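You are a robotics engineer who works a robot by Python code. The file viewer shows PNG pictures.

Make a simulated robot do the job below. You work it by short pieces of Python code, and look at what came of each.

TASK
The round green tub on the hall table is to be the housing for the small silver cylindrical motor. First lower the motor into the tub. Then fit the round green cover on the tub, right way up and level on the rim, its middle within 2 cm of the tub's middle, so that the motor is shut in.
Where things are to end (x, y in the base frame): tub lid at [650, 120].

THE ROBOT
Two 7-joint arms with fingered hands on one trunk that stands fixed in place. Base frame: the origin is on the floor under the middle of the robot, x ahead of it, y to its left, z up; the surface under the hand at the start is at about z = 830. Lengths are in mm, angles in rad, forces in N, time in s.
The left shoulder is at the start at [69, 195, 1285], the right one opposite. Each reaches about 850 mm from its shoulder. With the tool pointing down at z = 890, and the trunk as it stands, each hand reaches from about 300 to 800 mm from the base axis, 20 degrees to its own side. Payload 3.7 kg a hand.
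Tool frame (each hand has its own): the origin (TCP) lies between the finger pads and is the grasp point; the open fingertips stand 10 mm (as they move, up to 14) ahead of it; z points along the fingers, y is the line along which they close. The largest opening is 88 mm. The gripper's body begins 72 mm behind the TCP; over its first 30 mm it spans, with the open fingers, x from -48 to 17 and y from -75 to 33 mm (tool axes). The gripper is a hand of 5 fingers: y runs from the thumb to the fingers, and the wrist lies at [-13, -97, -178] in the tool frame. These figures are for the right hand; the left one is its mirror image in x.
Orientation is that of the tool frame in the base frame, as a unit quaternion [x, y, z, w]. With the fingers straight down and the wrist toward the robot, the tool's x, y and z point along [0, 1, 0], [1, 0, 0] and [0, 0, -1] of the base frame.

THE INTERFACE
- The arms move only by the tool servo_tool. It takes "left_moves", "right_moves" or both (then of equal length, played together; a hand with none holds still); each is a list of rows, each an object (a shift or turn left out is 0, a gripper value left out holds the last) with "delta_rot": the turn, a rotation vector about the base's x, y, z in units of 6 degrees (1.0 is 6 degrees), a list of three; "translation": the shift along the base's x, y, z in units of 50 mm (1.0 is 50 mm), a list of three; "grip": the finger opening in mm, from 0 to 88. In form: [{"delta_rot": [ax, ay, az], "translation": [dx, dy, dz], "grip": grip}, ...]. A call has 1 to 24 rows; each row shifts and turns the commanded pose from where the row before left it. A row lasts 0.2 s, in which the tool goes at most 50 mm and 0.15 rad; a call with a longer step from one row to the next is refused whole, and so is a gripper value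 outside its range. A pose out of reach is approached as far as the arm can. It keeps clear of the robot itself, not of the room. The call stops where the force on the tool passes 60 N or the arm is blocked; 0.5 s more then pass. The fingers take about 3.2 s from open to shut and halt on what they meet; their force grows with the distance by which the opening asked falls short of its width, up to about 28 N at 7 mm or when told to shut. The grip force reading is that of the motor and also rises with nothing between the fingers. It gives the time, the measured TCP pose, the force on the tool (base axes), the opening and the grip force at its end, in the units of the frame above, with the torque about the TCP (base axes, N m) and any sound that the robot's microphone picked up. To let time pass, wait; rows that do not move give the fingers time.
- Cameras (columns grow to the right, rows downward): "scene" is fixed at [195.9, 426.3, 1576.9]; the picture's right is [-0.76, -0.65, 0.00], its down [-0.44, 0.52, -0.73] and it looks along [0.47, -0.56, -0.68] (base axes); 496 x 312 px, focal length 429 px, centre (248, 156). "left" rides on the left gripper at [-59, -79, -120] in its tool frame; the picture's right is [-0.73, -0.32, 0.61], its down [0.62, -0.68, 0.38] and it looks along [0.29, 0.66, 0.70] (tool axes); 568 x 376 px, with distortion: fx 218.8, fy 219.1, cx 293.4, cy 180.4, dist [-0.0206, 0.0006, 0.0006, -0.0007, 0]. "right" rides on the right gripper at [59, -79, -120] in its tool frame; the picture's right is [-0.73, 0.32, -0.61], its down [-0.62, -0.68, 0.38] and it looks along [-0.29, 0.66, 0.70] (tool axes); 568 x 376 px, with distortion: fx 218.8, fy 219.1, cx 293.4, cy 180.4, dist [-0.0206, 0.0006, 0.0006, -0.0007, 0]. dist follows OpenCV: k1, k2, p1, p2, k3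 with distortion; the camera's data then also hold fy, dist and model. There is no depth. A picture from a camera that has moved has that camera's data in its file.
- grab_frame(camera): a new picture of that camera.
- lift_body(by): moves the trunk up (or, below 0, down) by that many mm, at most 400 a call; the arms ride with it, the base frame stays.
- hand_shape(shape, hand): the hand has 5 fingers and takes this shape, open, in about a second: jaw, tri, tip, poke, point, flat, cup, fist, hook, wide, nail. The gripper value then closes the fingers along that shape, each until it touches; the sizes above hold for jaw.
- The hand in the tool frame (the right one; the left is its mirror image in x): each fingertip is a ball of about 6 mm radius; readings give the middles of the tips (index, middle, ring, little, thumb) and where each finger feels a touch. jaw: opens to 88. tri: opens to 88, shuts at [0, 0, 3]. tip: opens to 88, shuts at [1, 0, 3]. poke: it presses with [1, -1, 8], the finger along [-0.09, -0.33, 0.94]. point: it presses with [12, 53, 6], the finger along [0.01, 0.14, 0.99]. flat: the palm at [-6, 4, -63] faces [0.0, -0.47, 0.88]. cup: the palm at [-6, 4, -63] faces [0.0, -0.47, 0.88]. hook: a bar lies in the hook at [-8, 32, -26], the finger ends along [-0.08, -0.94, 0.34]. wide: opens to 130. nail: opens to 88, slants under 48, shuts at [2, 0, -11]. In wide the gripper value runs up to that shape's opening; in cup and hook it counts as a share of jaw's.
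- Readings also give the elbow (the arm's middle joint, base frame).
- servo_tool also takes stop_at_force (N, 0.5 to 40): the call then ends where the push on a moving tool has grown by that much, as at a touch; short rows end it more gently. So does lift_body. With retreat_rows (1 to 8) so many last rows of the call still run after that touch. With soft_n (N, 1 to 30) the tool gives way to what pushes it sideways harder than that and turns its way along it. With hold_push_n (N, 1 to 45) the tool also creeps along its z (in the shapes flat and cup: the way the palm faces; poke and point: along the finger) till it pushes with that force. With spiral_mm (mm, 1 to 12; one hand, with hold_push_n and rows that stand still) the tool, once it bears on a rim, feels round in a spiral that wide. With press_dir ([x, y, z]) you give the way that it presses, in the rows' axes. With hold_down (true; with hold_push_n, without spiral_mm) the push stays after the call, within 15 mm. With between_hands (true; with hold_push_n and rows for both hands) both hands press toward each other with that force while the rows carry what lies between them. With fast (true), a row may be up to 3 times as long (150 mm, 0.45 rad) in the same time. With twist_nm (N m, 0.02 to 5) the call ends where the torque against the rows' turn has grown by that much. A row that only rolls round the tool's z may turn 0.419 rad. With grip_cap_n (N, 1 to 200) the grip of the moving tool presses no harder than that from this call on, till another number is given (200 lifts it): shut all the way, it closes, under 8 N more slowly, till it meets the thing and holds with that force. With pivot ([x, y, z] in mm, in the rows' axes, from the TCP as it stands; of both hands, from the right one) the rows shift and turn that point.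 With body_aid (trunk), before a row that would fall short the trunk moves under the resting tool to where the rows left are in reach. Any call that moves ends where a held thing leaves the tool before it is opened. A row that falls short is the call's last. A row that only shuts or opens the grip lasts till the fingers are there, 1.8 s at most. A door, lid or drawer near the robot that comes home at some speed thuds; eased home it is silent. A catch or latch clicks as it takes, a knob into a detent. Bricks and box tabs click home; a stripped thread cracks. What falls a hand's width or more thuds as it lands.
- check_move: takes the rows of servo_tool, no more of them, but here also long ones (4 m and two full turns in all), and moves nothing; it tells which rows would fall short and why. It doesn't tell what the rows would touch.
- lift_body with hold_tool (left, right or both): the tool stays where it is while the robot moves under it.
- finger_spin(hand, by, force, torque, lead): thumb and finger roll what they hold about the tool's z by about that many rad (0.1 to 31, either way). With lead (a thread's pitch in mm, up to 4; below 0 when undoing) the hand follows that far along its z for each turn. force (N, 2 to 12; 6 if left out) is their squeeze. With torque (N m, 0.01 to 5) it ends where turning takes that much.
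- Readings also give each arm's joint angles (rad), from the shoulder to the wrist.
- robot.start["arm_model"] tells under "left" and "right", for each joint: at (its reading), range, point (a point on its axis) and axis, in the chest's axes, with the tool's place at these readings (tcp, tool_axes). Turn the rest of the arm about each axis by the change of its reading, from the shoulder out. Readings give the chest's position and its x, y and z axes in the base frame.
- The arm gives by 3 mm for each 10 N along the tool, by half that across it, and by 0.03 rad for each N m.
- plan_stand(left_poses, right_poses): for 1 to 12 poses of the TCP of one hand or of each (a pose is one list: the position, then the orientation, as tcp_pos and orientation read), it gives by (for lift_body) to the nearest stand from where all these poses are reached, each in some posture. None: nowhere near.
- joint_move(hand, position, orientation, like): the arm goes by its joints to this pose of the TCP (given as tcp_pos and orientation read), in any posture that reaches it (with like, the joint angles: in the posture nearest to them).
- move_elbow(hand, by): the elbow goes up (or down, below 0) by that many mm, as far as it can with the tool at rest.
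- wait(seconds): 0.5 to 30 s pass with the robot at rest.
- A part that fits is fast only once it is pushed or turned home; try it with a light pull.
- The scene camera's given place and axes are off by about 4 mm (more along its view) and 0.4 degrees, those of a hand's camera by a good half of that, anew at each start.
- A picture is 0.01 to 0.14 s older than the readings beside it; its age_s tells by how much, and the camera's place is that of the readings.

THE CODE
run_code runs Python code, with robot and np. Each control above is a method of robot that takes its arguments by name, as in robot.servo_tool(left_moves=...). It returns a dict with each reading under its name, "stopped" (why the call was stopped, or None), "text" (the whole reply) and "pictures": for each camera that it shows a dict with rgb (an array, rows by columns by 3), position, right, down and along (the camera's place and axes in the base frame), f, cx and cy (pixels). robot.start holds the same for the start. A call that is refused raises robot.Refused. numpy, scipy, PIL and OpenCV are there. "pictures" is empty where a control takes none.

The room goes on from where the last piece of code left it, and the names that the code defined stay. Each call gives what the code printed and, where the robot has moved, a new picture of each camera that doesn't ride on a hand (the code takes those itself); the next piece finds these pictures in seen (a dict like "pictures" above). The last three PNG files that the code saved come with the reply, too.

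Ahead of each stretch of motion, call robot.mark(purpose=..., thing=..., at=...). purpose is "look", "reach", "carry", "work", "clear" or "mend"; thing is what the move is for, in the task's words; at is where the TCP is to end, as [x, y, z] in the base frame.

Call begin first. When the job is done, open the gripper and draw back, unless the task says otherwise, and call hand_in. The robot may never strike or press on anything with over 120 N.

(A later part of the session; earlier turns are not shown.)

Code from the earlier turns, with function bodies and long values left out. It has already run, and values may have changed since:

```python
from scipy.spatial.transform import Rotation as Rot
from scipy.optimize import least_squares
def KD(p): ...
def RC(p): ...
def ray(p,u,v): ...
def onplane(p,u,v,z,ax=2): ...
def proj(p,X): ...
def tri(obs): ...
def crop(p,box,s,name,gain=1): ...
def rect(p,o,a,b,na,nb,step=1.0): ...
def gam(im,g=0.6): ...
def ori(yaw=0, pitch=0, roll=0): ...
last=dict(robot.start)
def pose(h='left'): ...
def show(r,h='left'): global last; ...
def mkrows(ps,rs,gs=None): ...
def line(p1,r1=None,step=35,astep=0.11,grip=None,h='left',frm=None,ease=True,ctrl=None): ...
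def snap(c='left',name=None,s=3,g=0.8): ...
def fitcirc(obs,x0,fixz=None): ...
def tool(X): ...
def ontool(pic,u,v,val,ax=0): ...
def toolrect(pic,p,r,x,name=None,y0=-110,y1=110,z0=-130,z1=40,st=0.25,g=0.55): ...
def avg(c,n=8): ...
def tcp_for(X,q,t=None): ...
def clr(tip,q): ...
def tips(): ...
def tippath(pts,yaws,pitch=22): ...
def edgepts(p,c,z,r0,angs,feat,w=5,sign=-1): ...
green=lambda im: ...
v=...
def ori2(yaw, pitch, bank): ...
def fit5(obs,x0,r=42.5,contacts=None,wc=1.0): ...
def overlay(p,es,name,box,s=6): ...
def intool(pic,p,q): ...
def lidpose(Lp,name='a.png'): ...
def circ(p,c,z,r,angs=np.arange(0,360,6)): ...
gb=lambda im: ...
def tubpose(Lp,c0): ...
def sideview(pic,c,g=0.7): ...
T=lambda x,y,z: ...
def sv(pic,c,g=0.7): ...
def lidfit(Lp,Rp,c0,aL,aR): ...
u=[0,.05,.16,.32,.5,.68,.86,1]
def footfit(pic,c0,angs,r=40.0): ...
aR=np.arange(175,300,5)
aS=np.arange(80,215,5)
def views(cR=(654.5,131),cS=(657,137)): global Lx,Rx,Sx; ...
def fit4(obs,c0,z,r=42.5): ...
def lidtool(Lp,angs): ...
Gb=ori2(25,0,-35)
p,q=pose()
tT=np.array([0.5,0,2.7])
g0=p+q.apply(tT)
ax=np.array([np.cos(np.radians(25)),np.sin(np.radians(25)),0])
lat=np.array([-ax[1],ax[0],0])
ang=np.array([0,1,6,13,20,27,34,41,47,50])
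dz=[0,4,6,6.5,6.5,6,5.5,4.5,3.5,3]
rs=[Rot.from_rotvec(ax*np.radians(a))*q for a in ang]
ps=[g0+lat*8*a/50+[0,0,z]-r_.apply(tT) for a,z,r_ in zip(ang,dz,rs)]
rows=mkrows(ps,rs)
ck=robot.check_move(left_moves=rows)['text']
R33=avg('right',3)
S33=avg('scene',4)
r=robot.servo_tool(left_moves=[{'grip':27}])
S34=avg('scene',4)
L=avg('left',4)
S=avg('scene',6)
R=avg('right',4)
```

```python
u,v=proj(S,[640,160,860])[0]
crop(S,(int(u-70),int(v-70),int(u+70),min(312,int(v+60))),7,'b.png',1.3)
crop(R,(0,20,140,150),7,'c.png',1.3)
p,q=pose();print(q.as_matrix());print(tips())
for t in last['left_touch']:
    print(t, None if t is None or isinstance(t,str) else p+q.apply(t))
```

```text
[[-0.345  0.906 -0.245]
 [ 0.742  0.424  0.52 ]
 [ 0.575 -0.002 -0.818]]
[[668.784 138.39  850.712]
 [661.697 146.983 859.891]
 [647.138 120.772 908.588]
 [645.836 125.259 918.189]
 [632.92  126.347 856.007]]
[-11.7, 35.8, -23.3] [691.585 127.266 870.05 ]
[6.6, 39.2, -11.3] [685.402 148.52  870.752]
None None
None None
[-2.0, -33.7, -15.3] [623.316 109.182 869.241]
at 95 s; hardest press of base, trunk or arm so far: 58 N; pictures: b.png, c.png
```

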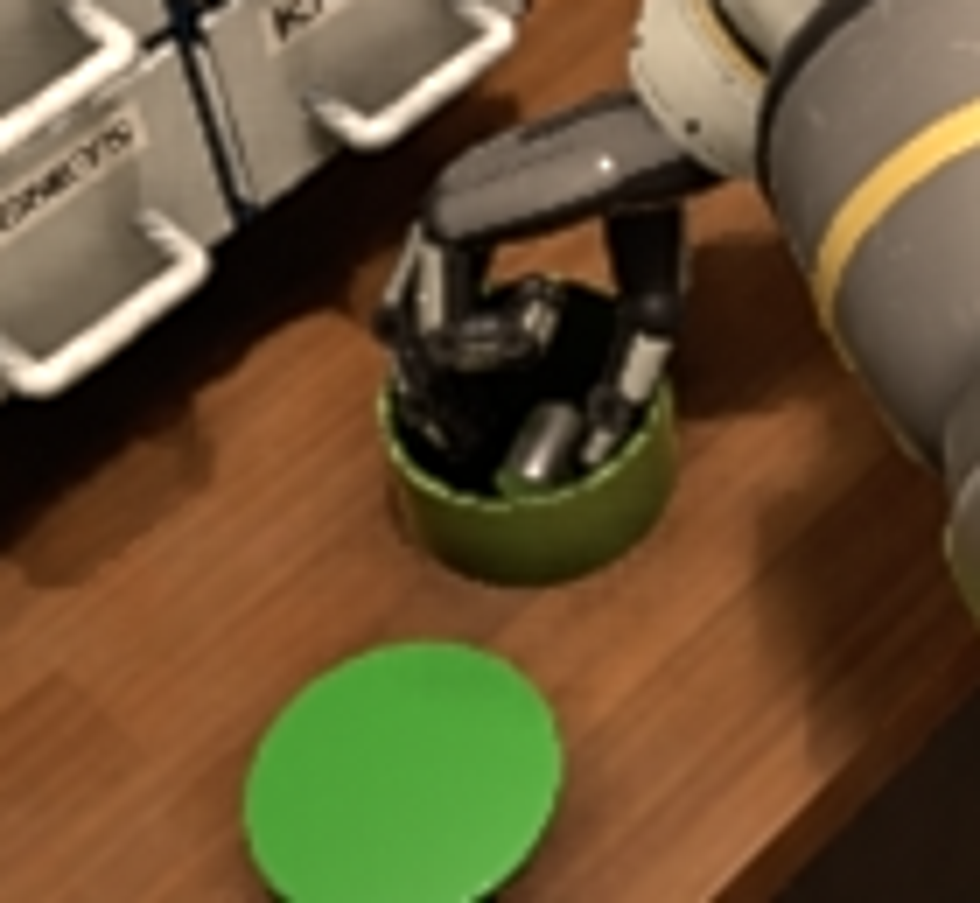

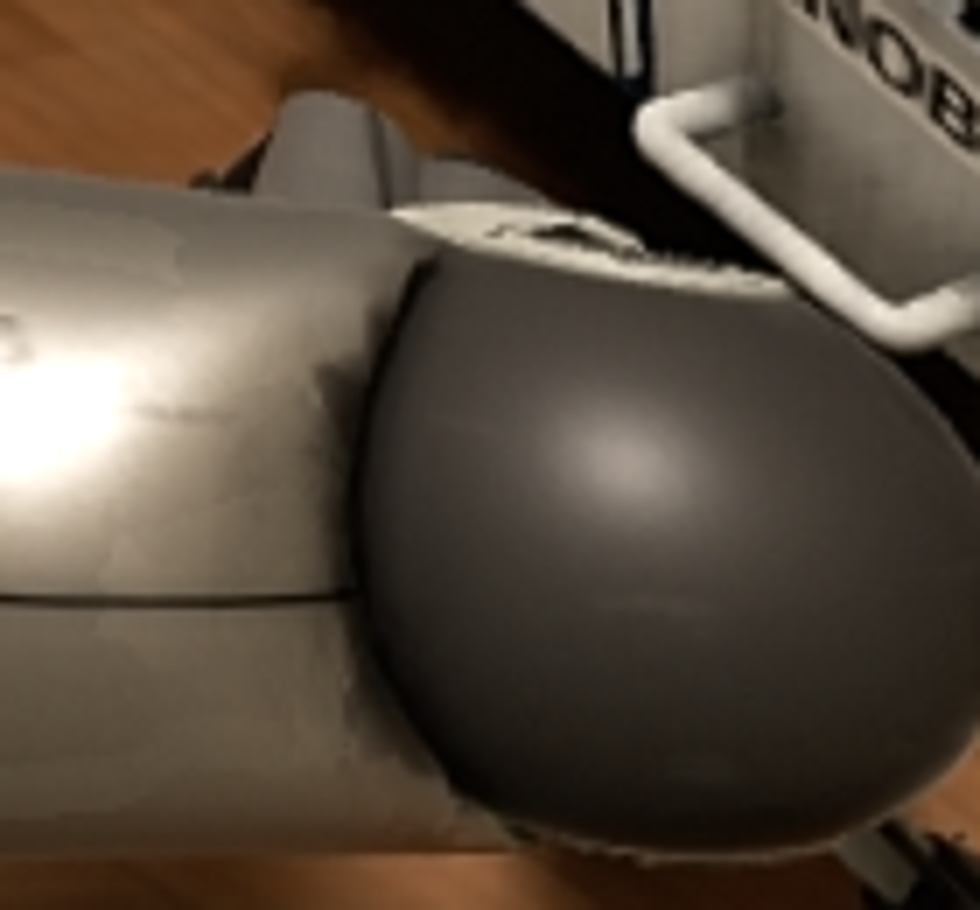

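```python
robot.mark(purpose='clear',thing='motor in the tub',at=[649,133,878])
r=robot.servo_tool(left_moves=[{**T(0,0,3),'grip':23},T(0,0,5),T(0,0,6),T(0,0,6)]);show(r)
free=all(t is None for t in last['left_touch'])
print('free',free)
if free:
    robot.mark(purpose='reach',thing='round green cover',at=[607,220,878])
    rows=line([607,220,878],ori2(28,0,4),step=25,astep=0.1,ctrl=[[647,134,922],[615,190,915]])
    print(len(rows));print(robot.check_move(left_moves=rows)['text'])
    # preview lowest tip against rim
    p,q=pose();ft=np.array(last['left_fingertips'])
    for row in rows:
        p=p+50*np.array(row['translation']);q=Rot.from_rotvec(np.radians(6)*np.array(row['delta_rot']))*q
        t=p+q.apply(ft);print(p.round(0),'low',(t[:,2].min()-6).round(1),'rad',np.linalg.norm(t[[0,1,4],:2]-[654,127],axis=1).round(0))
```

```text
time: 95.9
left_tcp_pos: [650.2, 132.4, 878.3]
left_orientation: [0.513, 0.804, 0.16, -0.255]
left_wrist_force: [-0.4, 0.6, -0.2]
left_wrist_torque: [0.0, -0.02, 0.01]
left_finger_gap: 20.6
left_gripper_force: 0.1
left_shape: tri
left_fingertips: [[-8.1, 16.4, 4.2], [7.0, 16.9, 4.1], [20.5, -5.9, -47.0], [30.1, -6.9, -51.8], [-1.2, -19.0, 3.5]]
left_joint angles: [0.953, 0.012, -0.85, 0.925, -0.241, -1.684, 0.81]
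left_elbow: [346.2, 176.4, 1056.9]
left joints allow a turn about the tool's z of: [1.745, -0.524]
trunk travel left (down, up): [-280.0, 136.0]
chest position: [60.7, -0.6, 1264.8]
chest axes: [[0.9949, 0.0, -0.1012], [0.0, 1.0, 0.0], [0.1012, 0.0, 0.9949]]
hardest press of base, trunk or arm so far: 58 N
stops so far: 2
free False
at 96 s; hardest press of base, trunk or arm so far: 58 N; pictures: scene
```

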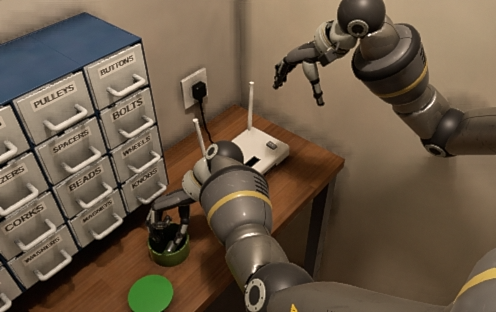

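```python
L=avg('left',5);S=avg('scene',6)
crop(L,(230,120,410,350),5,'a.png',1.6)
crop(S,(110,190,230,312),8,'b.png',1.3)
oL=edgepts(L,(605,222),839,42.4,np.arange(100,330,6),green,6)
print(fitcirc(oL,[605,222,42.4],839))
oS=edgepts(S,(607,228),839,42.4,np.r_[np.arange(-170,90,6)],green,8)
print(fitcirc(oS,[605,222,42.4],839))
rows=line([607,220,878],ori2(28,0,4),step=25,astep=0.1,ctrl=[[647,134,922],[615,190,915]])
print(len(rows));print(robot.check_move(left_moves=rows)['text'])
p,q=pose();ft=np.array(last['left_fingertips'])
for row in rows:
    p=p+50*np.array(row['translation']);q=Rot.from_rotvec(np.radians(6)*np.array(row['delta_rot']))*q
    t=p+q.apply(ft);print(p.round(0),'low',(t[:,2].min()-6).round(1),'rad',np.linalg.norm(t[[0,1,4],:2]-[654,127],axis=1).round(0))
```

```text
Traceback (most recent call last):
  File "code71", line 5, in <module>
    print(fitcirc(oL,[605,222,42.4],839))
          ~~~~~~~^^^^^^^^^^^^^^^^^^^^^^^
  File "code8", line 11, in fitcirc
    s=least_squares(f,x0);return s.x,s.fun
  File "code8", line 10, in f
    return [np.linalg.norm(onplane(p,u,v,z)[:2]-x[:2])-x[3] for p,u,v in obs]
                                                       ~^^^
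IndexError: index 3 is out of bounds for axis 0 with size 3
at 96 s; hardest press of base, trunk or arm so far: 58 N; pictures: a.png, b.png
```

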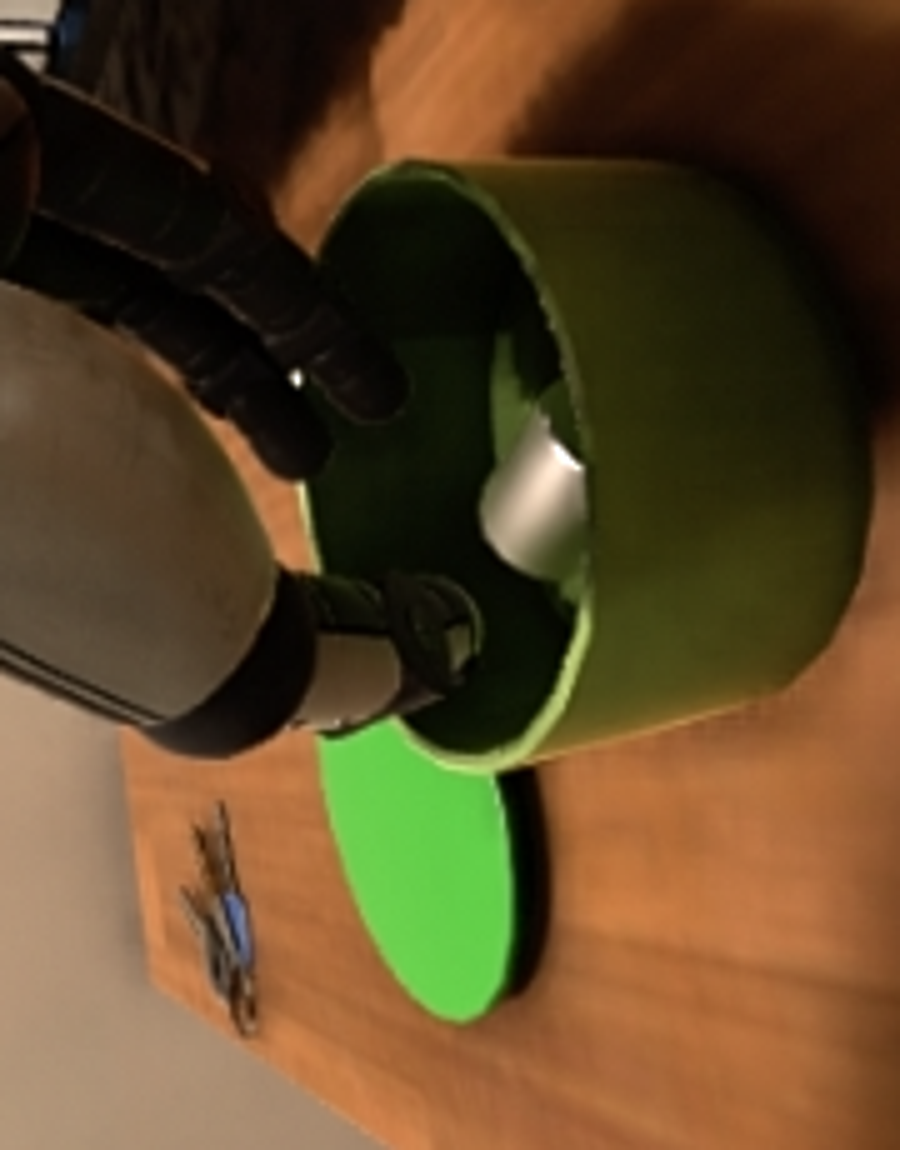

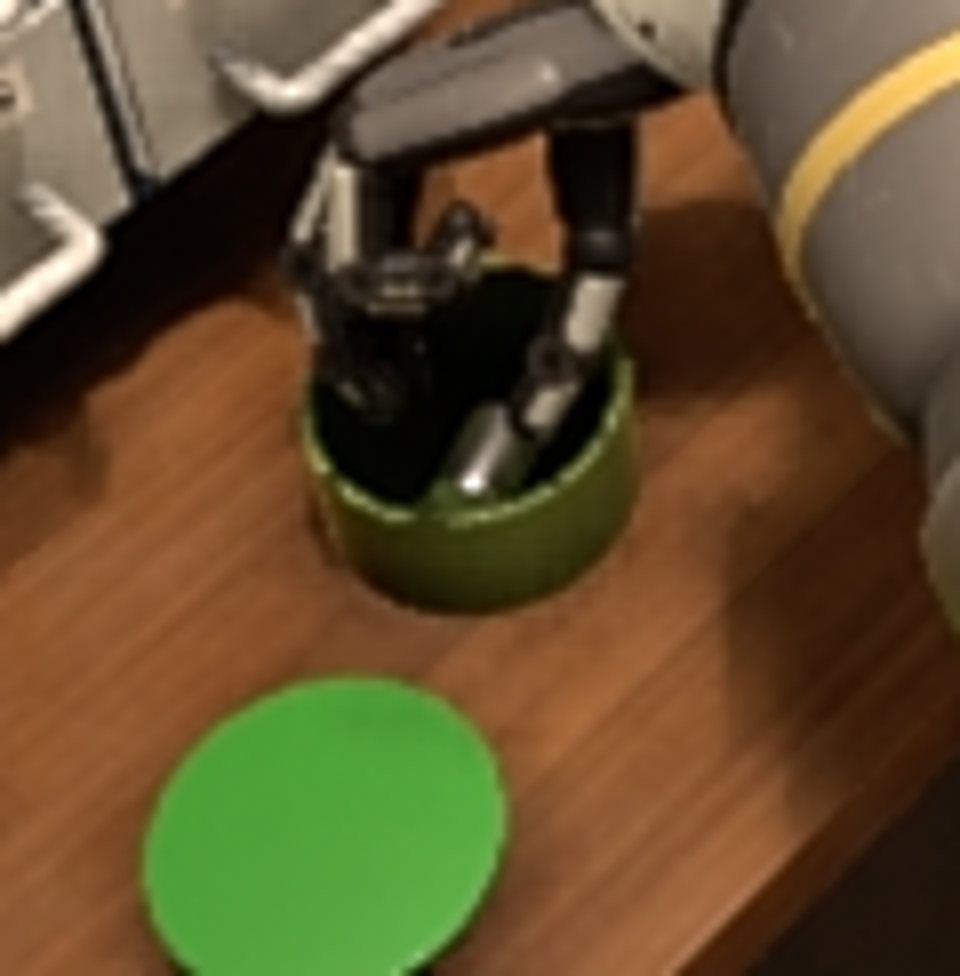

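```python
def circ(obs,c0,z,r=None):
    P_=np.array([onplane(*o,z)[:2] for o in obs])
    if r is None: s=least_squares(lambda x:np.linalg.norm(P_-x[:2],axis=1)-x[2],[*c0,42],loss='soft_l1')
    else: s=least_squares(lambda x:np.linalg.norm(P_-x[:2],axis=1)-r,c0,loss='soft_l1')
    return s.x,np.sqrt(np.mean(s.fun**2))
oL=edgepts(L,(605,222),839,42.4,np.arange(90,290,6),green,6);print(circ(oL,[605,222],839),circ(oL,[605,222],839,42.4))
oS=edgepts(S,(607,228),839,42.4,np.r_[np.arange(-170,90,6)],green,8);print(circ(oS,[605,222],839))
print('tub scene',footfit(S,(657,133),aS)[:2])
print('tub left',footfit(L,(654,127),np.arange(205,290,4))[:2])
rows=line([607,220,878],ori2(28,0,4),step=25,astep=0.1,ctrl=[[647,134,922],[615,190,915]])
print(len(rows));print(robot.check_move(left_moves=rows)['text'])
p,q=pose();ft=np.array(last['left_fingertips'])
for row in rows:
    p=p+50*np.array(row['translation']);q=Rot.from_rotvec(np.radians(6)*np.array(row['delta_rot']))*q
    t=p+q.apply(ft);print(p.round(0),'low',(t[:,2].min()-6).round(1),'rad',np.linalg.norm(t[[0,1,4],:2]-[654,127],axis=1).round(0))
```

```text
(array([602.865, 217.548,  41.469]), np.float64(1.8587941388183122)) (array([604.032, 217.5  ]), np.float64(2.15616857059655))
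(array([602.957, 228.663,  41.888]), np.float64(0.14058680633520507))
tub scene (array([655.857, 132.17 ]), np.float64(1.1116982816535592))
tub left (array([654.232, 122.282]), np.float64(0.45071968823422587))
9
every row is in reach
left fingertips at the last pose, as now bent (base frame): [[626.0, 221.0, 873.0], [619.0, 235.0, 872.0], [590.0, 239.0, 922.0], [585.0, 247.0, 926.0], [591.0, 211.0, 874.0]]
[649. 134. 887.] low 873.2 rad [15. 22. 23.]
[646. 139. 898.] low 884.4 rad [17. 27. 26.]
[639. 150. 906.] low 892.9 rad [25. 37. 35.]
[631. 164. 908.] low 896.0 rad [39. 53. 49.]
[624. 179. 906.] low 894.2 rad [55. 69. 64.]
[617. 193. 900.] low 889.1 rad [70. 84. 78.]
[612. 205. 893.] low 882.0 rad [82. 97. 90.]
[609. 214. 885.] low 874.3 rad [ 92. 107.  99.]
[607. 220. 878.] low 867.4 rad [ 98. 113. 104.]
at 96 s; hardest press of base, trunk or arm so far: 58 N; pictures: scene
```

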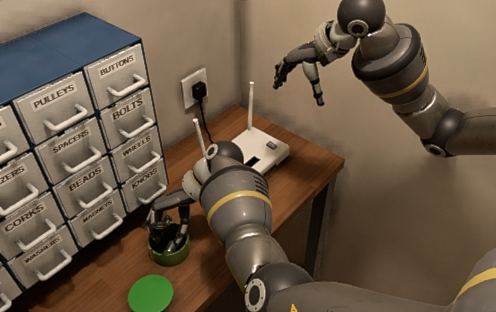

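```python
def show(r,h='left'):
    global last
    last={**last,**{k:v for k,v in r.items()}}
    if 'left_touch' not in r: last['left_touch']=[None]*5
    print('\n'.join(l for l in r['text'].split('\n') if not (l.startswith('right') or l.startswith('chest') or l.startswith('trunk'))))
robot.mark(purpose='reach',thing='round green cover',at=[606,219,839])
rows=line([606,219,876],ori2(28,0,4),step=25,astep=0.1,ctrl=[[647,134,922],[615,190,915]])
for i,row in enumerate(rows):
    if i>=3: row['grip']=60
r=robot.servo_tool(left_moves=rows);show(r)
if not r['stopped']:
    r=robot.hand_shape(shape='wide',hand='left');show(r)
L=avg('left',5);S=avg('scene',6)
crop(L,(200,60,460,330),4,'a.png',1.5)
oL=edgepts(L,(604,221),839,42.4,np.r_[np.arange(0,360,6)],green,6)
P_=np.array([onplane(*o,839)[:2] for o in oL]);c,e=circ(oL,[604,221],839);print(c,e);print((np.linalg.norm(P_-c[:2],axis=1)-c[2]).round(1))
```

```text
time: 98.2
left_tcp_pos: [605.1, 222.0, 873.6]
left_orientation: [0.515, 0.857, -0.015, 0.03]
left_wrist_force: [-0.2, 0.1, -0.1]
left_wrist_torque: [-0.01, -0.01, 0.04]
left_finger_gap: 57.7
left_gripper_force: 0.1
left_shape: tri
left_fingertips: [[-6.2, 35.9, 2.7], [6.9, 36.7, 2.4], [20.5, -5.9, -47.0], [30.1, -6.9, -51.8], [-0.1, -36.0, 1.8]]
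left_joint angles: [0.527, 0.435, -0.471, 1.658, 0.084, -1.408, 0.965]
left_elbow: [230.0, 322.5, 993.8]
left joints allow a turn about the tool's z of: [2.967, -2.269]
hardest press of base, trunk or arm so far: 58 N
stops so far: 2
time: 99.1
left_tcp_pos: [605.3, 221.8, 873.7]
left_orientation: [0.515, 0.857, -0.015, 0.03]
left_wrist_force: [0.2, 0.2, -0.6]
left_wrist_torque: [-0.03, 0.02, -0.02]
left_finger_gap: 127.4
left_gripper_force: 0.0
left_shape: wide
left_fingertips: [[-4.4, 68.9, -11.3], [9.3, 68.2, -9.0], [23.6, 64.6, -9.8], [39.0, 56.0, -21.2], [0.9, -70.0, -12.2]]
left_joint angles: [0.529, 0.435, -0.473, 1.658, 0.084, -1.41, 0.965]
left_elbow: [230.0, 322.5, 993.8]
hardest press of base, trunk or arm so far: 58 N
stops so far: 2
[605.047 220.378  42.312] 1.3000240024133052
[-0.3 -0.   0.2 -0.2  0.2  0.1  0.2  0.3 -0.1  0.5  0.4  0.3  0.3  0.6  0.8  0.6  0.7  0.8  0.5 -0.6 -2.  -3.6 -4.3  0.2 -0.6 -0.3 -0.3  0.7 -4.3
 -4.4 -4.3 -0.6  0.6  0.5  0.8  0.7  0.8  0.6  0.2  0.5  0.5  0.3  0.5  0.2  0.2  0.1 -0.1  0.1 -0.2 -0.2 -0.3 -0.3 -0.2 -0.4 -0.3 -0.4 -0.3 -0.2
 -0.4 -0.1]
at 99 s; hardest press of base, trunk or arm so far: 58 N; pictures: scene, a.png
```

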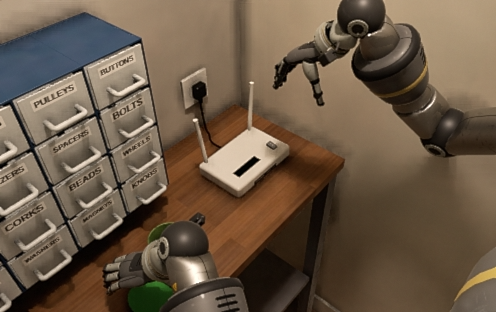

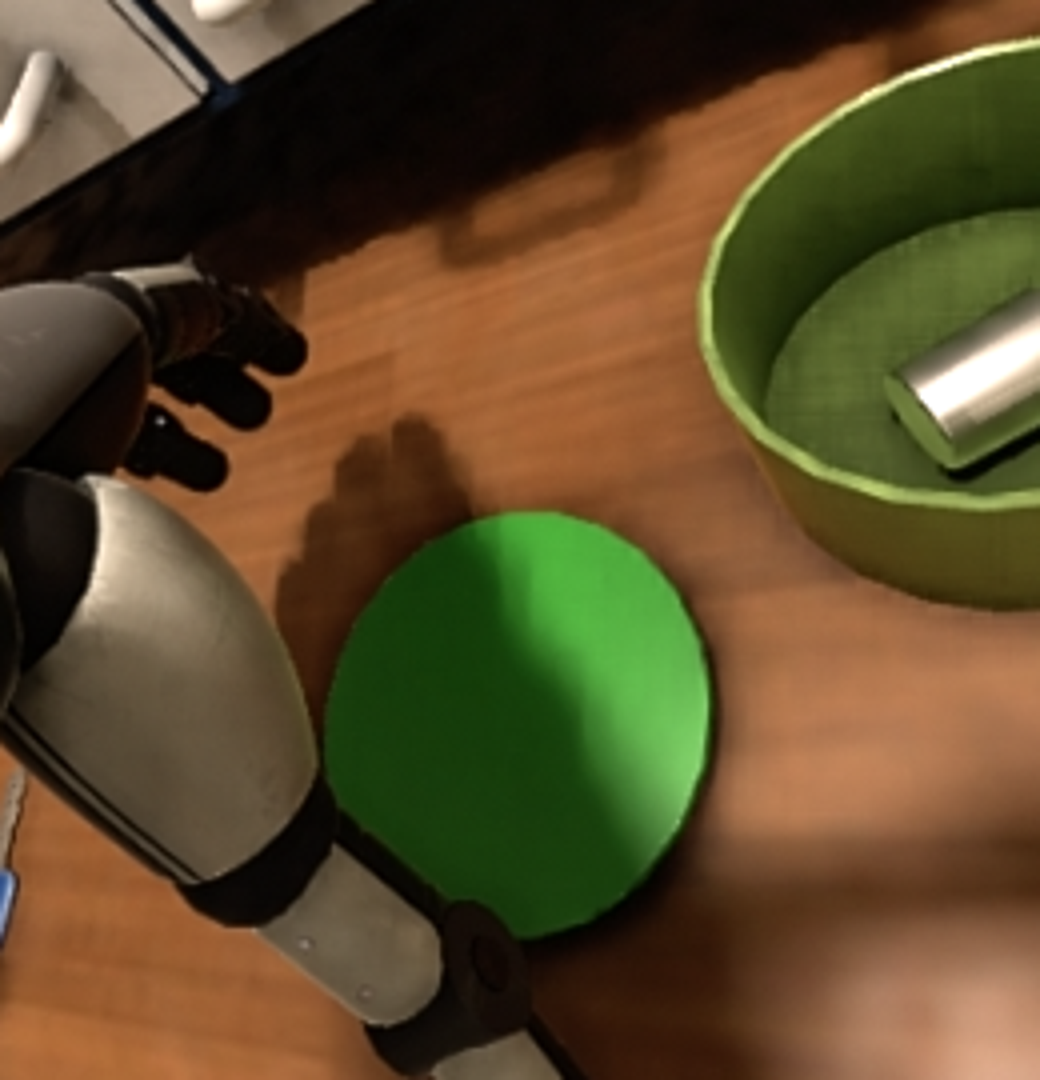

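```python
crop(L,(360,40,568,230),5,'a.png',1.5)
o=edgepts(L,(654,125),872,41.3,np.r_[np.arange(-60,110,5)],gb,7)
print('rim',circ(o,[654,125],872),circ(o,[654,125],872,41.3))
print('foot',footfit(L,(654,125),np.arange(130,215,4))[:2])
R=avg('right',5);print('right',footfit(R,(654,128),aR)[:2])
crop(R,(0,20,140,150),7,'c.png',1.3)
```

```text
rim (array([655.446, 124.278,  41.202]), np.float64(0.16653662854517748)) (array([655.332, 124.228]), np.float64(0.1711114665295817))
foot (array([654.807, 123.902]), np.float64(0.17644088664028237))
right (array([654.134, 129.021]), np.float64(0.29215660288088485))
at 99 s; hardest press of base, trunk or arm so far: 58 N; pictures: a.png, c.png
```

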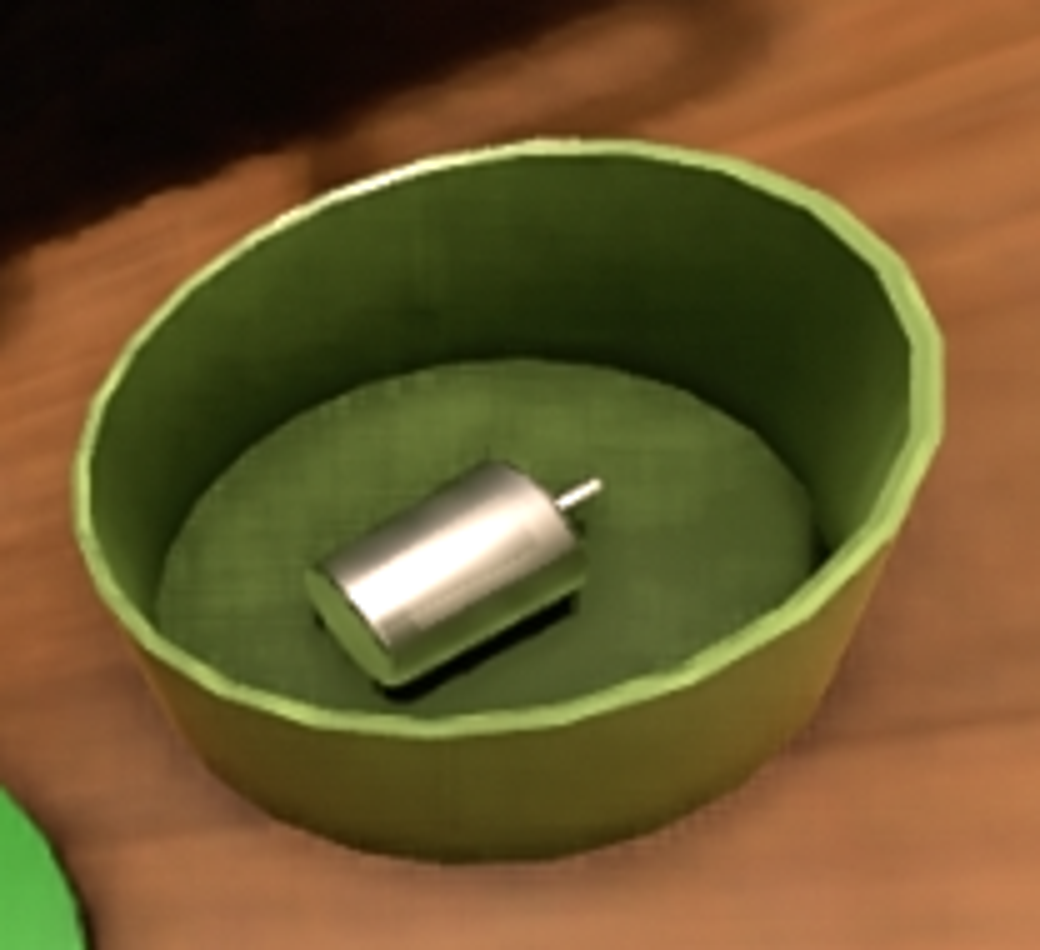

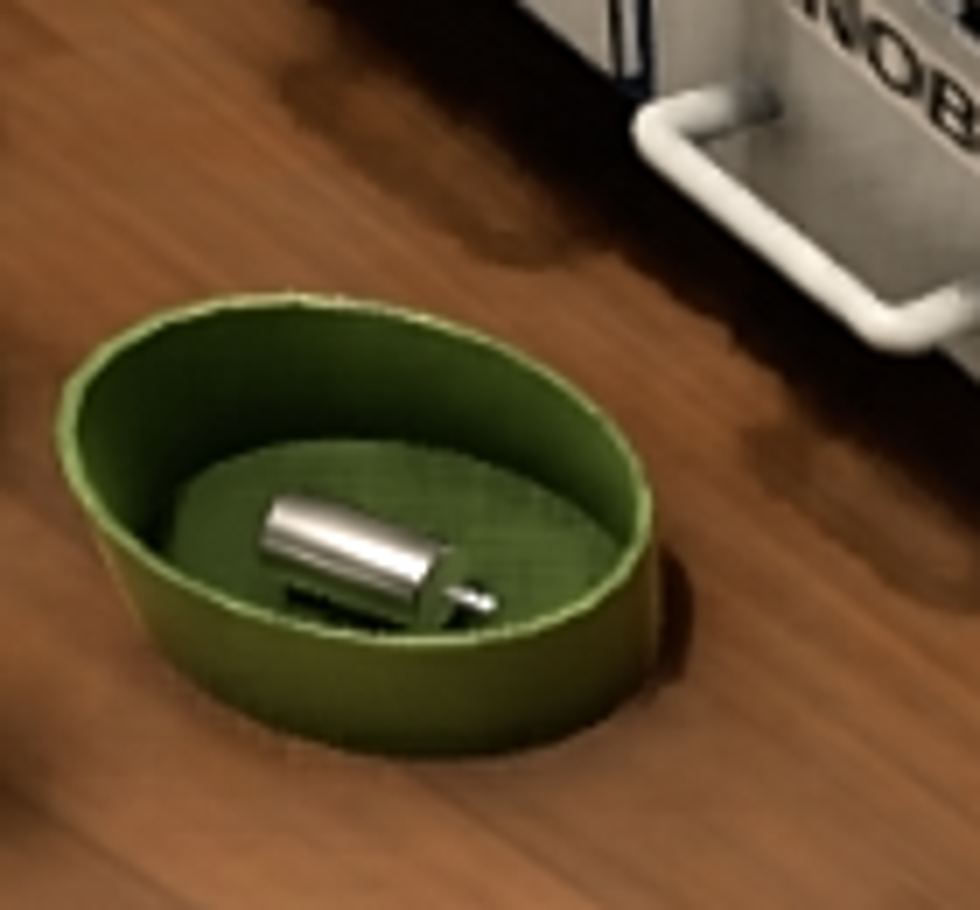

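```python
robot.mark(purpose='reach',thing='round green cover',at=[607,218,840])
rows=line([607,218,840.0],ori2(28,0,4),step=10)
rows[0]['grip']=103
r=robot.servo_tool(left_moves=rows,stop_at_force=5);show(r)
print(tips())
L=avg('left',3);crop(L,(230,80,430,330),4,'a.png',1.5)
```

```text
time: 100.9
left_tcp_pos: [608.9, 214.7, 841.5]
left_orientation: [0.515, 0.857, -0.019, 0.029]
left_wrist_force: [-0.1, -0.3, 0.3]
left_wrist_torque: [-0.01, -0.01, 0.02]
left_finger_gap: 102.4
left_gripper_force: 0.0
left_shape: wide
left_fingertips: [[-5.2, 57.2, -2.3], [9.1, 57.9, -0.9], [23.3, 57.8, -4.3], [35.3, 54.1, -20.9], [-0.4, -57.6, -3.5]]
left_joint angles: [0.513, 0.403, -0.489, 1.569, 0.054, -1.326, 0.981]
left_elbow: [227.1, 312.6, 984.9]
left joints allow a turn about the tool's z of: [2.618, -1.92]
hardest press of base, trunk or arm so far: 58 N
stops so far: 2
[[661.776 237.107 844.   ]
 [655.739 249.944 841.612]
 [648.898 262.617 844.021]
 [639.511 272.486 859.761]
 [558.119 187.535 845.174]]
at 101 s; hardest press of base, trunk or arm so far: 58 N; pictures: scene, a.png
```

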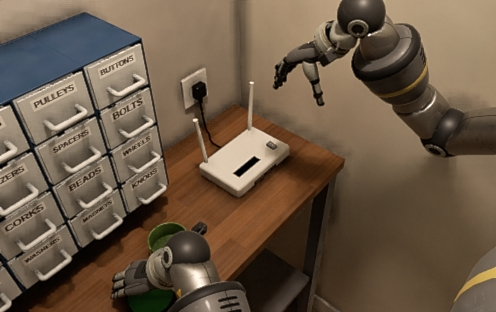

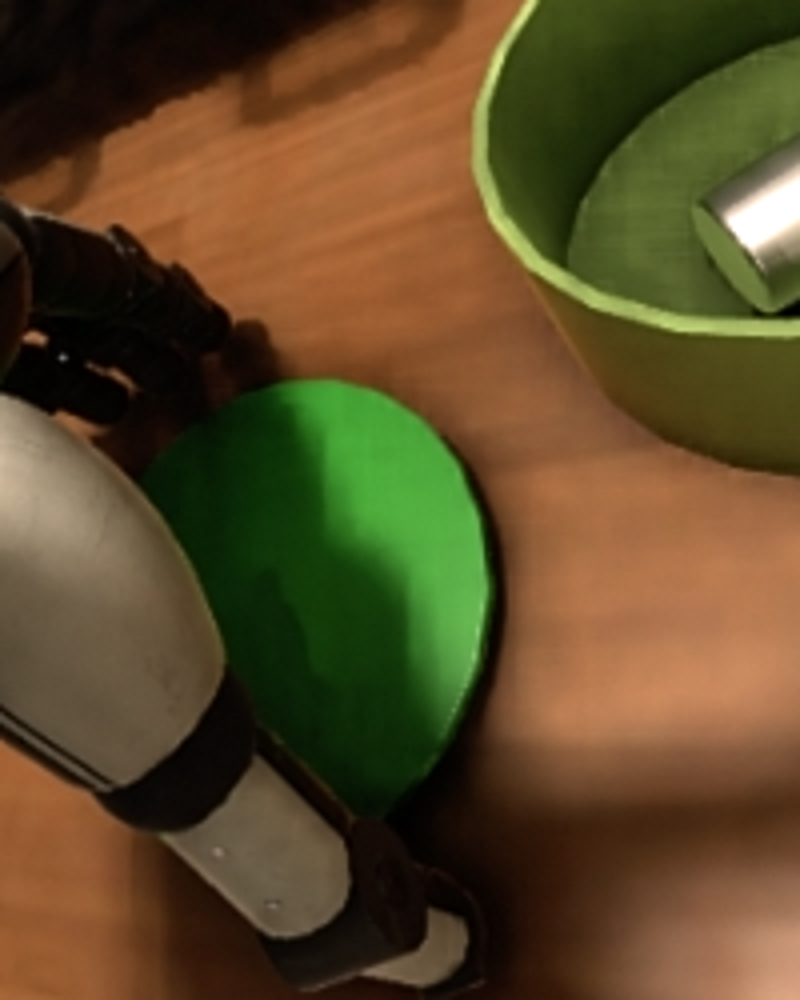

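```python
r=robot.servo_tool(left_moves=[{**T(-1.5,3,-2.2),'grip':92},{'grip':74},{}],grip_cap_n=7);show(r)
print(tips())
L=avg('left',4);crop(L,(230,80,430,330),4,'a.png',1.5)
c,n,a=lidpose(L)
```

```text
time: 102.6
left_tcp_pos: [606.4, 218.7, 840.3]
left_orientation: [0.514, 0.857, -0.017, 0.028]
left_wrist_force: [0.5, -0.3, 2.9]
left_mean force: [0.98, 0.33, 3.13]
left_wrist_torque: [0.02, 0.05, -0.01]
left_finger_gap: 79.5
left_gripper_force: 7.1
left_shape: wide
left_fingertips: [[-6.2, 42.3, 3.6], [8.8, 43.3, 3.7], [22.5, 41.3, 1.0], [36.1, 38.2, -10.1], [0.7, -48.4, 1.7]]
left_touch: [[-5.6, 38.1, 1.7], [10.1, 42.0, 6.5], [20.9, 36.1, 1.1], -, [1.3, -44.1, -0.3]]
left_joint angles: [0.508, 0.408, -0.485, 1.573, 0.054, -1.321, 0.979]
left_elbow: [225.4, 317.2, 987.8]
left joints allow a turn about the tool's z of: [2.618, -2.094]
hardest press of base, trunk or arm so far: 58 N
stops so far: 2
[[646.74  232.952 837.099]
 [640.577 246.621 836.016]
 [632.293 257.896 837.814]
 [622.829 269.051 848.001]
 [563.425 196.427 838.575]]
in tool [ 3.135  1.446 -0.942  0.067 -0.02 ] 0.1273949199046434 base [603.68  220.724 839.156] normal [-0.017 -0.01   1.   ]
at 103 s; hardest press of base, trunk or arm so far: 58 N; pictures: scene, a.png
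```

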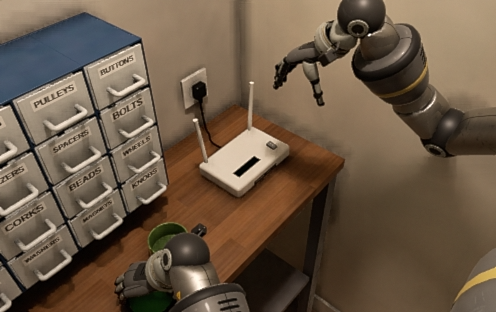

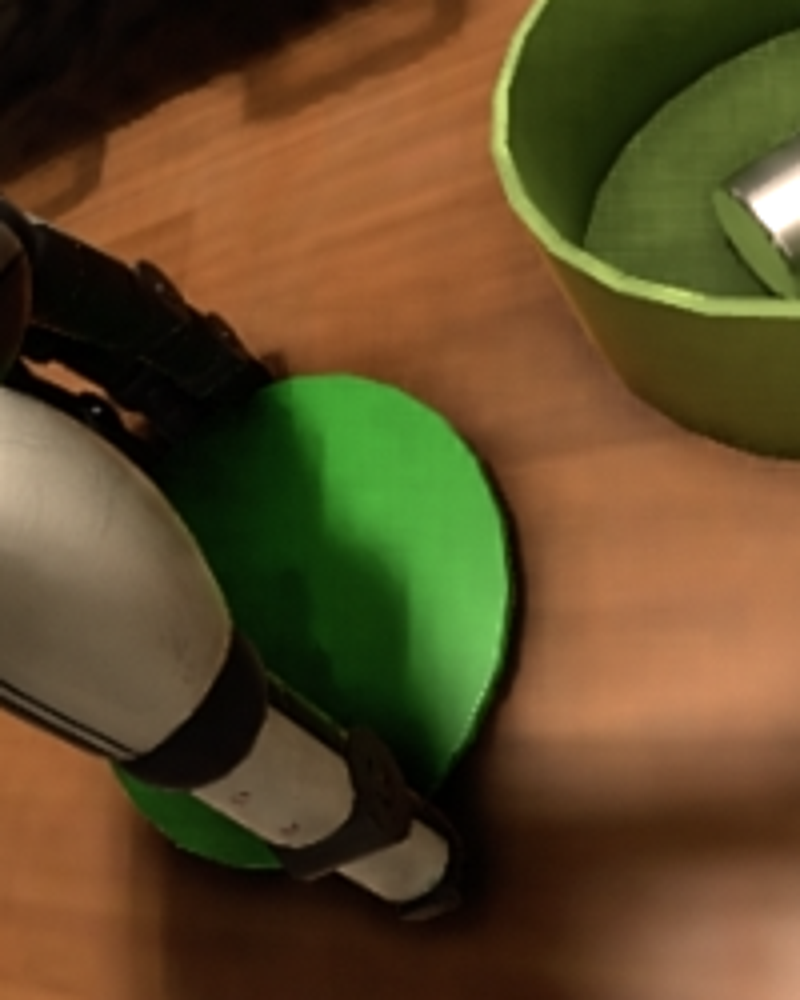

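```python
q1=ori2(40,0,5);p1=np.array([655,125,892])-q1.apply([3.1,-1.4,1]);print(p1)
rows=line(p1,q1,step=18,astep=0.08,ctrl=[[605,221,905],[620,195,915],[652,132,905]])
p,q=pose()
ok=True
for row in rows:
    p=p+50*np.array(row['translation']);d=np.linalg.norm(p[:2]+[-2.7,2]-[655,125]);print(p.round(0),d.round(0))
    if d<92 and p[2]<889: ok=False
print(ok,robot.check_move(left_moves=rows)['text'])
if ok:
    robot.mark(purpose='carry',thing='round green cover',at=[float(p1[0]),float(p1[1]),876])
    r=robot.servo_tool(left_moves=rows+[{}]);show(r)
    views((654.5,129),(656,132))
    c,n,a=lidpose(Lx)
    print('tub',footfit(Lx,(655,125),np.arange(215,300,4))[:2])
```

```text
[658.001 123.601 893.266]
[606. 219. 849.] 109.0
[607. 218. 861.] 108.0
[608. 215. 875.] 105.0
[612. 209. 889.] 97.0
[618. 197. 899.] 83.0
[626. 182. 904.] 67.0
[634. 167. 905.] 49.0
[642. 152. 904.] 33.0
[649. 140. 901.] 19.0
[654. 130. 898.] 8.0
[658. 124. 893.] 1.0
True every row is in reach
left fingertips at the last pose, as now bent (base frame): [[694.0, 146.0, 888.0], [686.0, 159.0, 888.0], [675.0, 167.0, 888.0], [663.0, 176.0, 900.0], [620.0, 92.0, 890.0]]
time: 105.2
left_tcp_pos: [656.4, 125.3, 893.1]
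left_orientation: [0.423, 0.905, -0.021, 0.042]
left_wrist_force: [0.0, -0.8, -0.4]
left_wrist_torque: [0.03, -0.02, -0.02]
left_finger_gap: 78.7
left_gripper_force: 6.8
left_shape: wide
left_fingertips: [[-5.9, 41.7, 4.2], [8.8, 43.3, 3.7], [23.7, 40.8, 0.2], [35.6, 37.8, -12.5], [1.7, -47.4, 1.6]]
left_touch: [[-4.5, 37.9, 1.9], [9.7, 39.2, 2.0], [21.1, 35.8, 1.1], -, [1.2, -44.8, 3.2]]
left_joint angles: [0.757, 0.185, -0.618, 1.382, -0.073, -1.536, 1.236]
left_elbow: [300.2, 240.4, 1015.2]
left joints allow a turn about the tool's z of: [2.618, -1.222]
hardest press of base, trunk or arm so far: 58 N
stops so far: 2
side dir [ 0.819 -0.573  0.   ] dist 291.0976811999711
side dir [-0.539 -0.842  0.   ] dist 546.1725917693051
in tool [ 5.282  1.702 -1.106  0.043 -0.038] 0.13772039549544765 base [651.785 128.161 891.507] normal [-0.06   0.016  0.998]
tub (array([653.05 , 126.533]), np.float64(0.5196111301168785))
at 105 s; hardest press of base, trunk or arm so far: 58 N; pictures: scene, a.png, b.png, c.png
```

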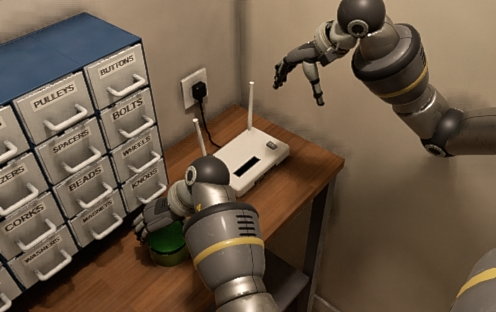

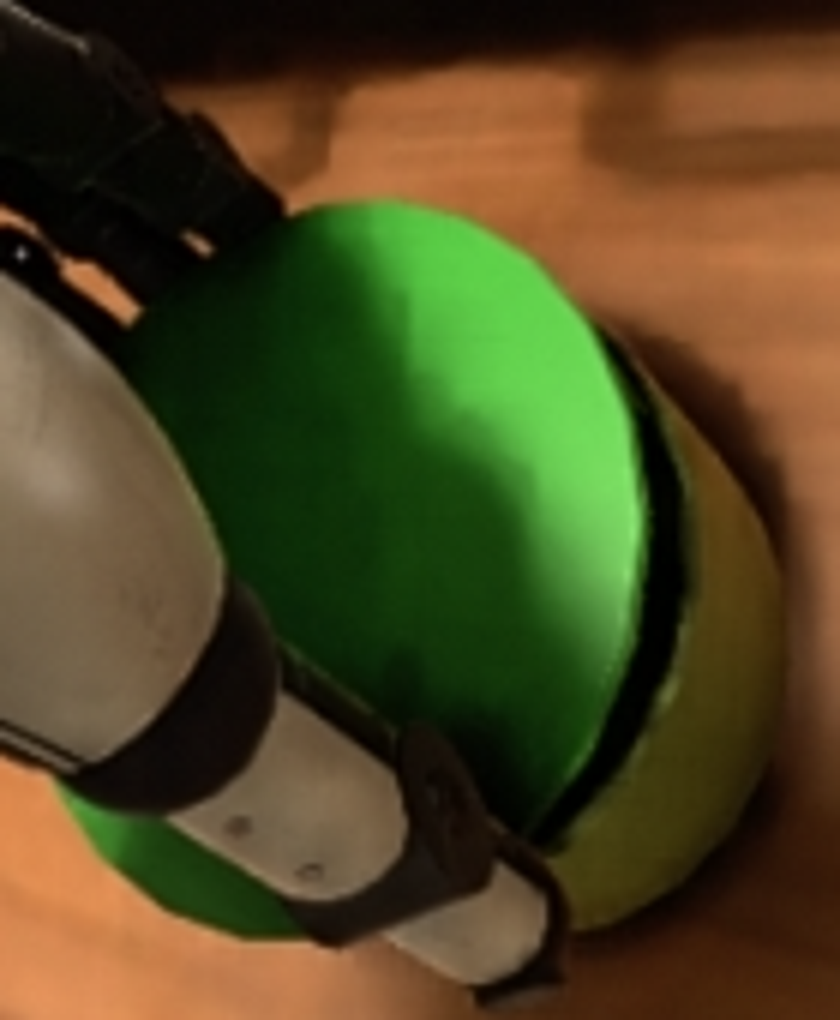

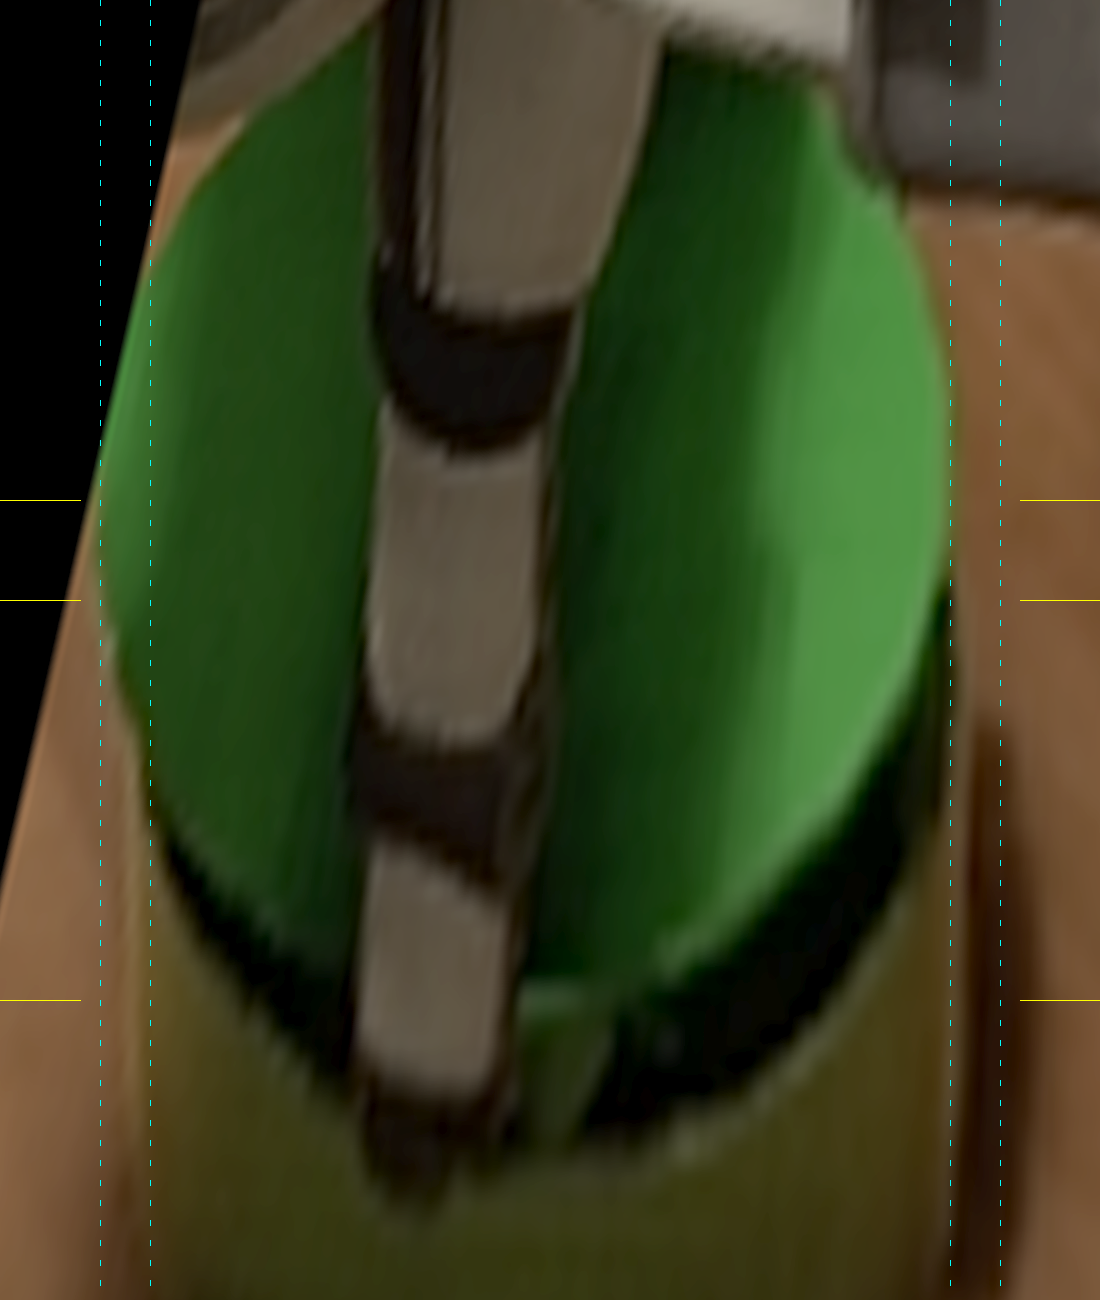

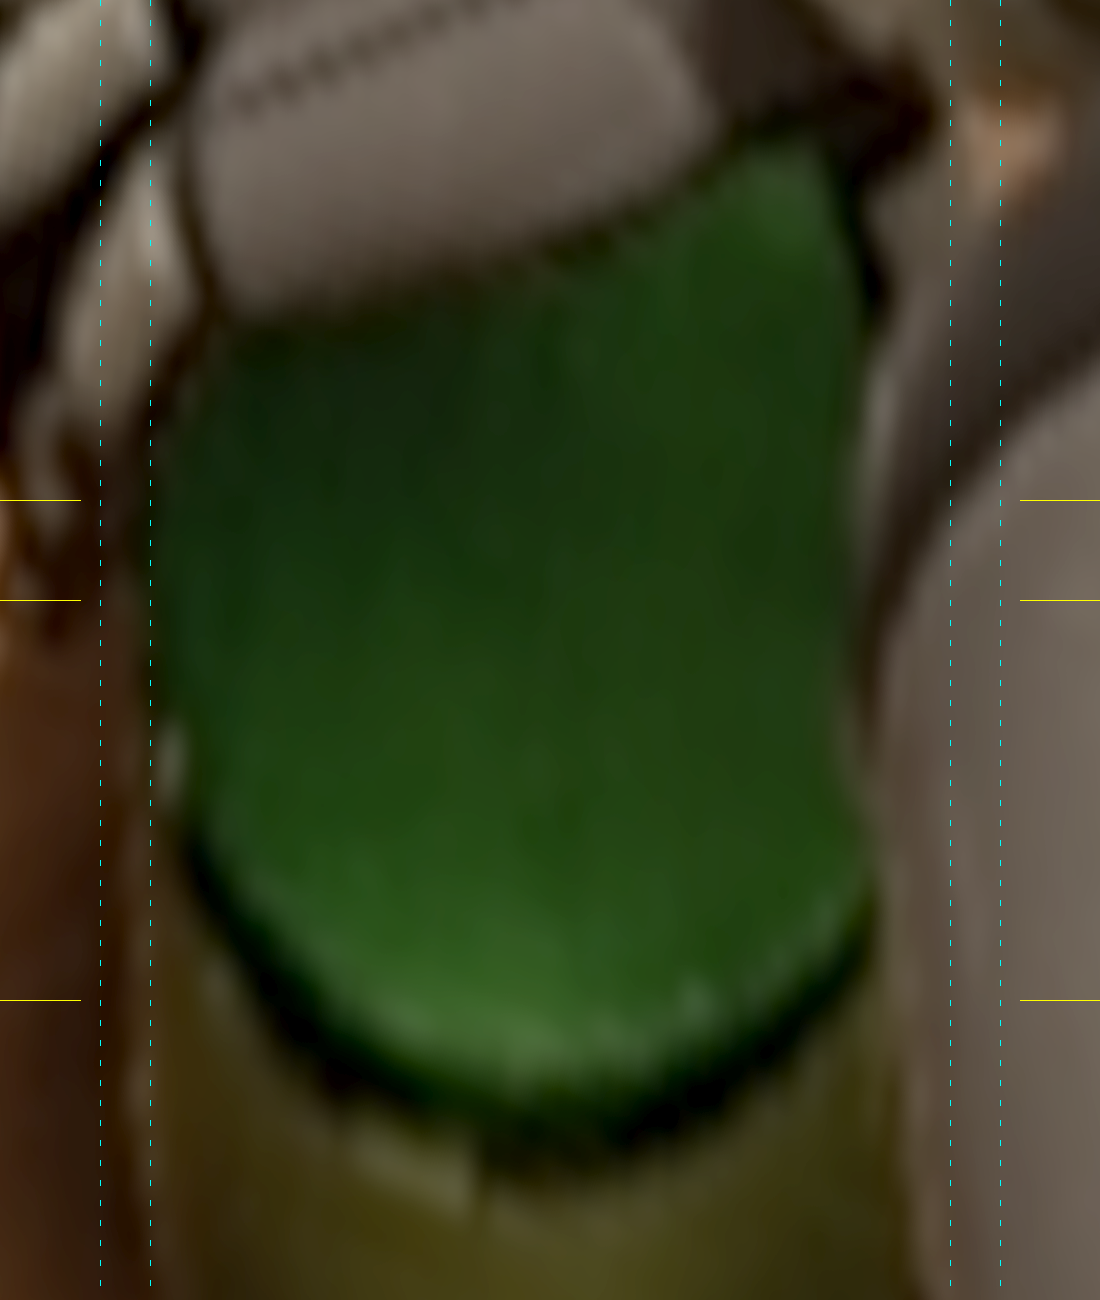

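```python
for angs in [np.arange(235,330,4),np.arange(240,300,4),np.arange(240,345,4)]:
    x,e,f=footfit(Lx,(654,126),angs);print(x,e,(np.linalg.norm(np.array([onplane(*o,831)[:2] for o in f])-x,axis=1)-40).round(1))
print('R',footfit(Rx,(654,128),aR)[:2],aR)
print('S',footfit(Sx,(656,132),np.arange(70,190,5))[:2],aS)
oS=edgepts(Sx,(654,132),891,42.4,np.arange(85,195,5),green,5);print('lid S',circ(oS,[654,132],890,42.4))
oR=edgepts(Rx,(652,130),891,42.4,np.r_[np.arange(165,225,5),np.arange(255,355,5)],green,5);print('lid R',circ(oR,[654,132],891,42.4))
crop(Sx,(130,200,215,280),10,'c.png',1.8)
```

```text
[654.69  126.332] 0.6710326853127468 [ 0.7  0.8  0.7  0.5  0.5  0.4  0.3 -0.5 -0.7 -1.  -1.1 -1.2 -1.1 -0.6 -0.1 -0.1  0.1  0.2  0.1  0.2  0.2  0.5  0.8  1.2]
[652.877 126.635] 0.5495956406905104 [ 0.2  0.2  0.1  0.3  0.5  0.3 -0.5 -0.5 -0.8 -0.7 -0.6 -0.4  0.4  0.8  1.1]
[654.374 126.377] 1.5974316085333438 [ 0.7  0.6  0.4  0.5  0.6  0.2 -0.6 -0.7 -1.1 -1.2 -1.1 -1.  -0.4  0.   0.2  0.3  0.3  0.4  0.3  0.4  0.8  1.   1.6 -5.9 -3.6 -0.9  2.9]
R (array([651.625, 128.349]), np.float64(1.269033275533182)) [175 180 185 190 195 200 205 210 215 220 225 230 235 240 245 250 255 260 265 270 275 280 285 290 295]
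S (array([655.754, 132.935]), np.float64(1.3213002444340758)) [ 80  85  90  95 100 105 110 115 120 125 130 135 140 145 150 155 160 165 170 175 180 185 190 195 200 205 210]
lid S (array([650.982, 134.542]), np.float64(0.3557063193327378))
lid R (array([650.248, 128.638]), np.float64(1.5134952464509446))
at 105 s; hardest press of base, trunk or arm so far: 58 N; pictures: c.png
```

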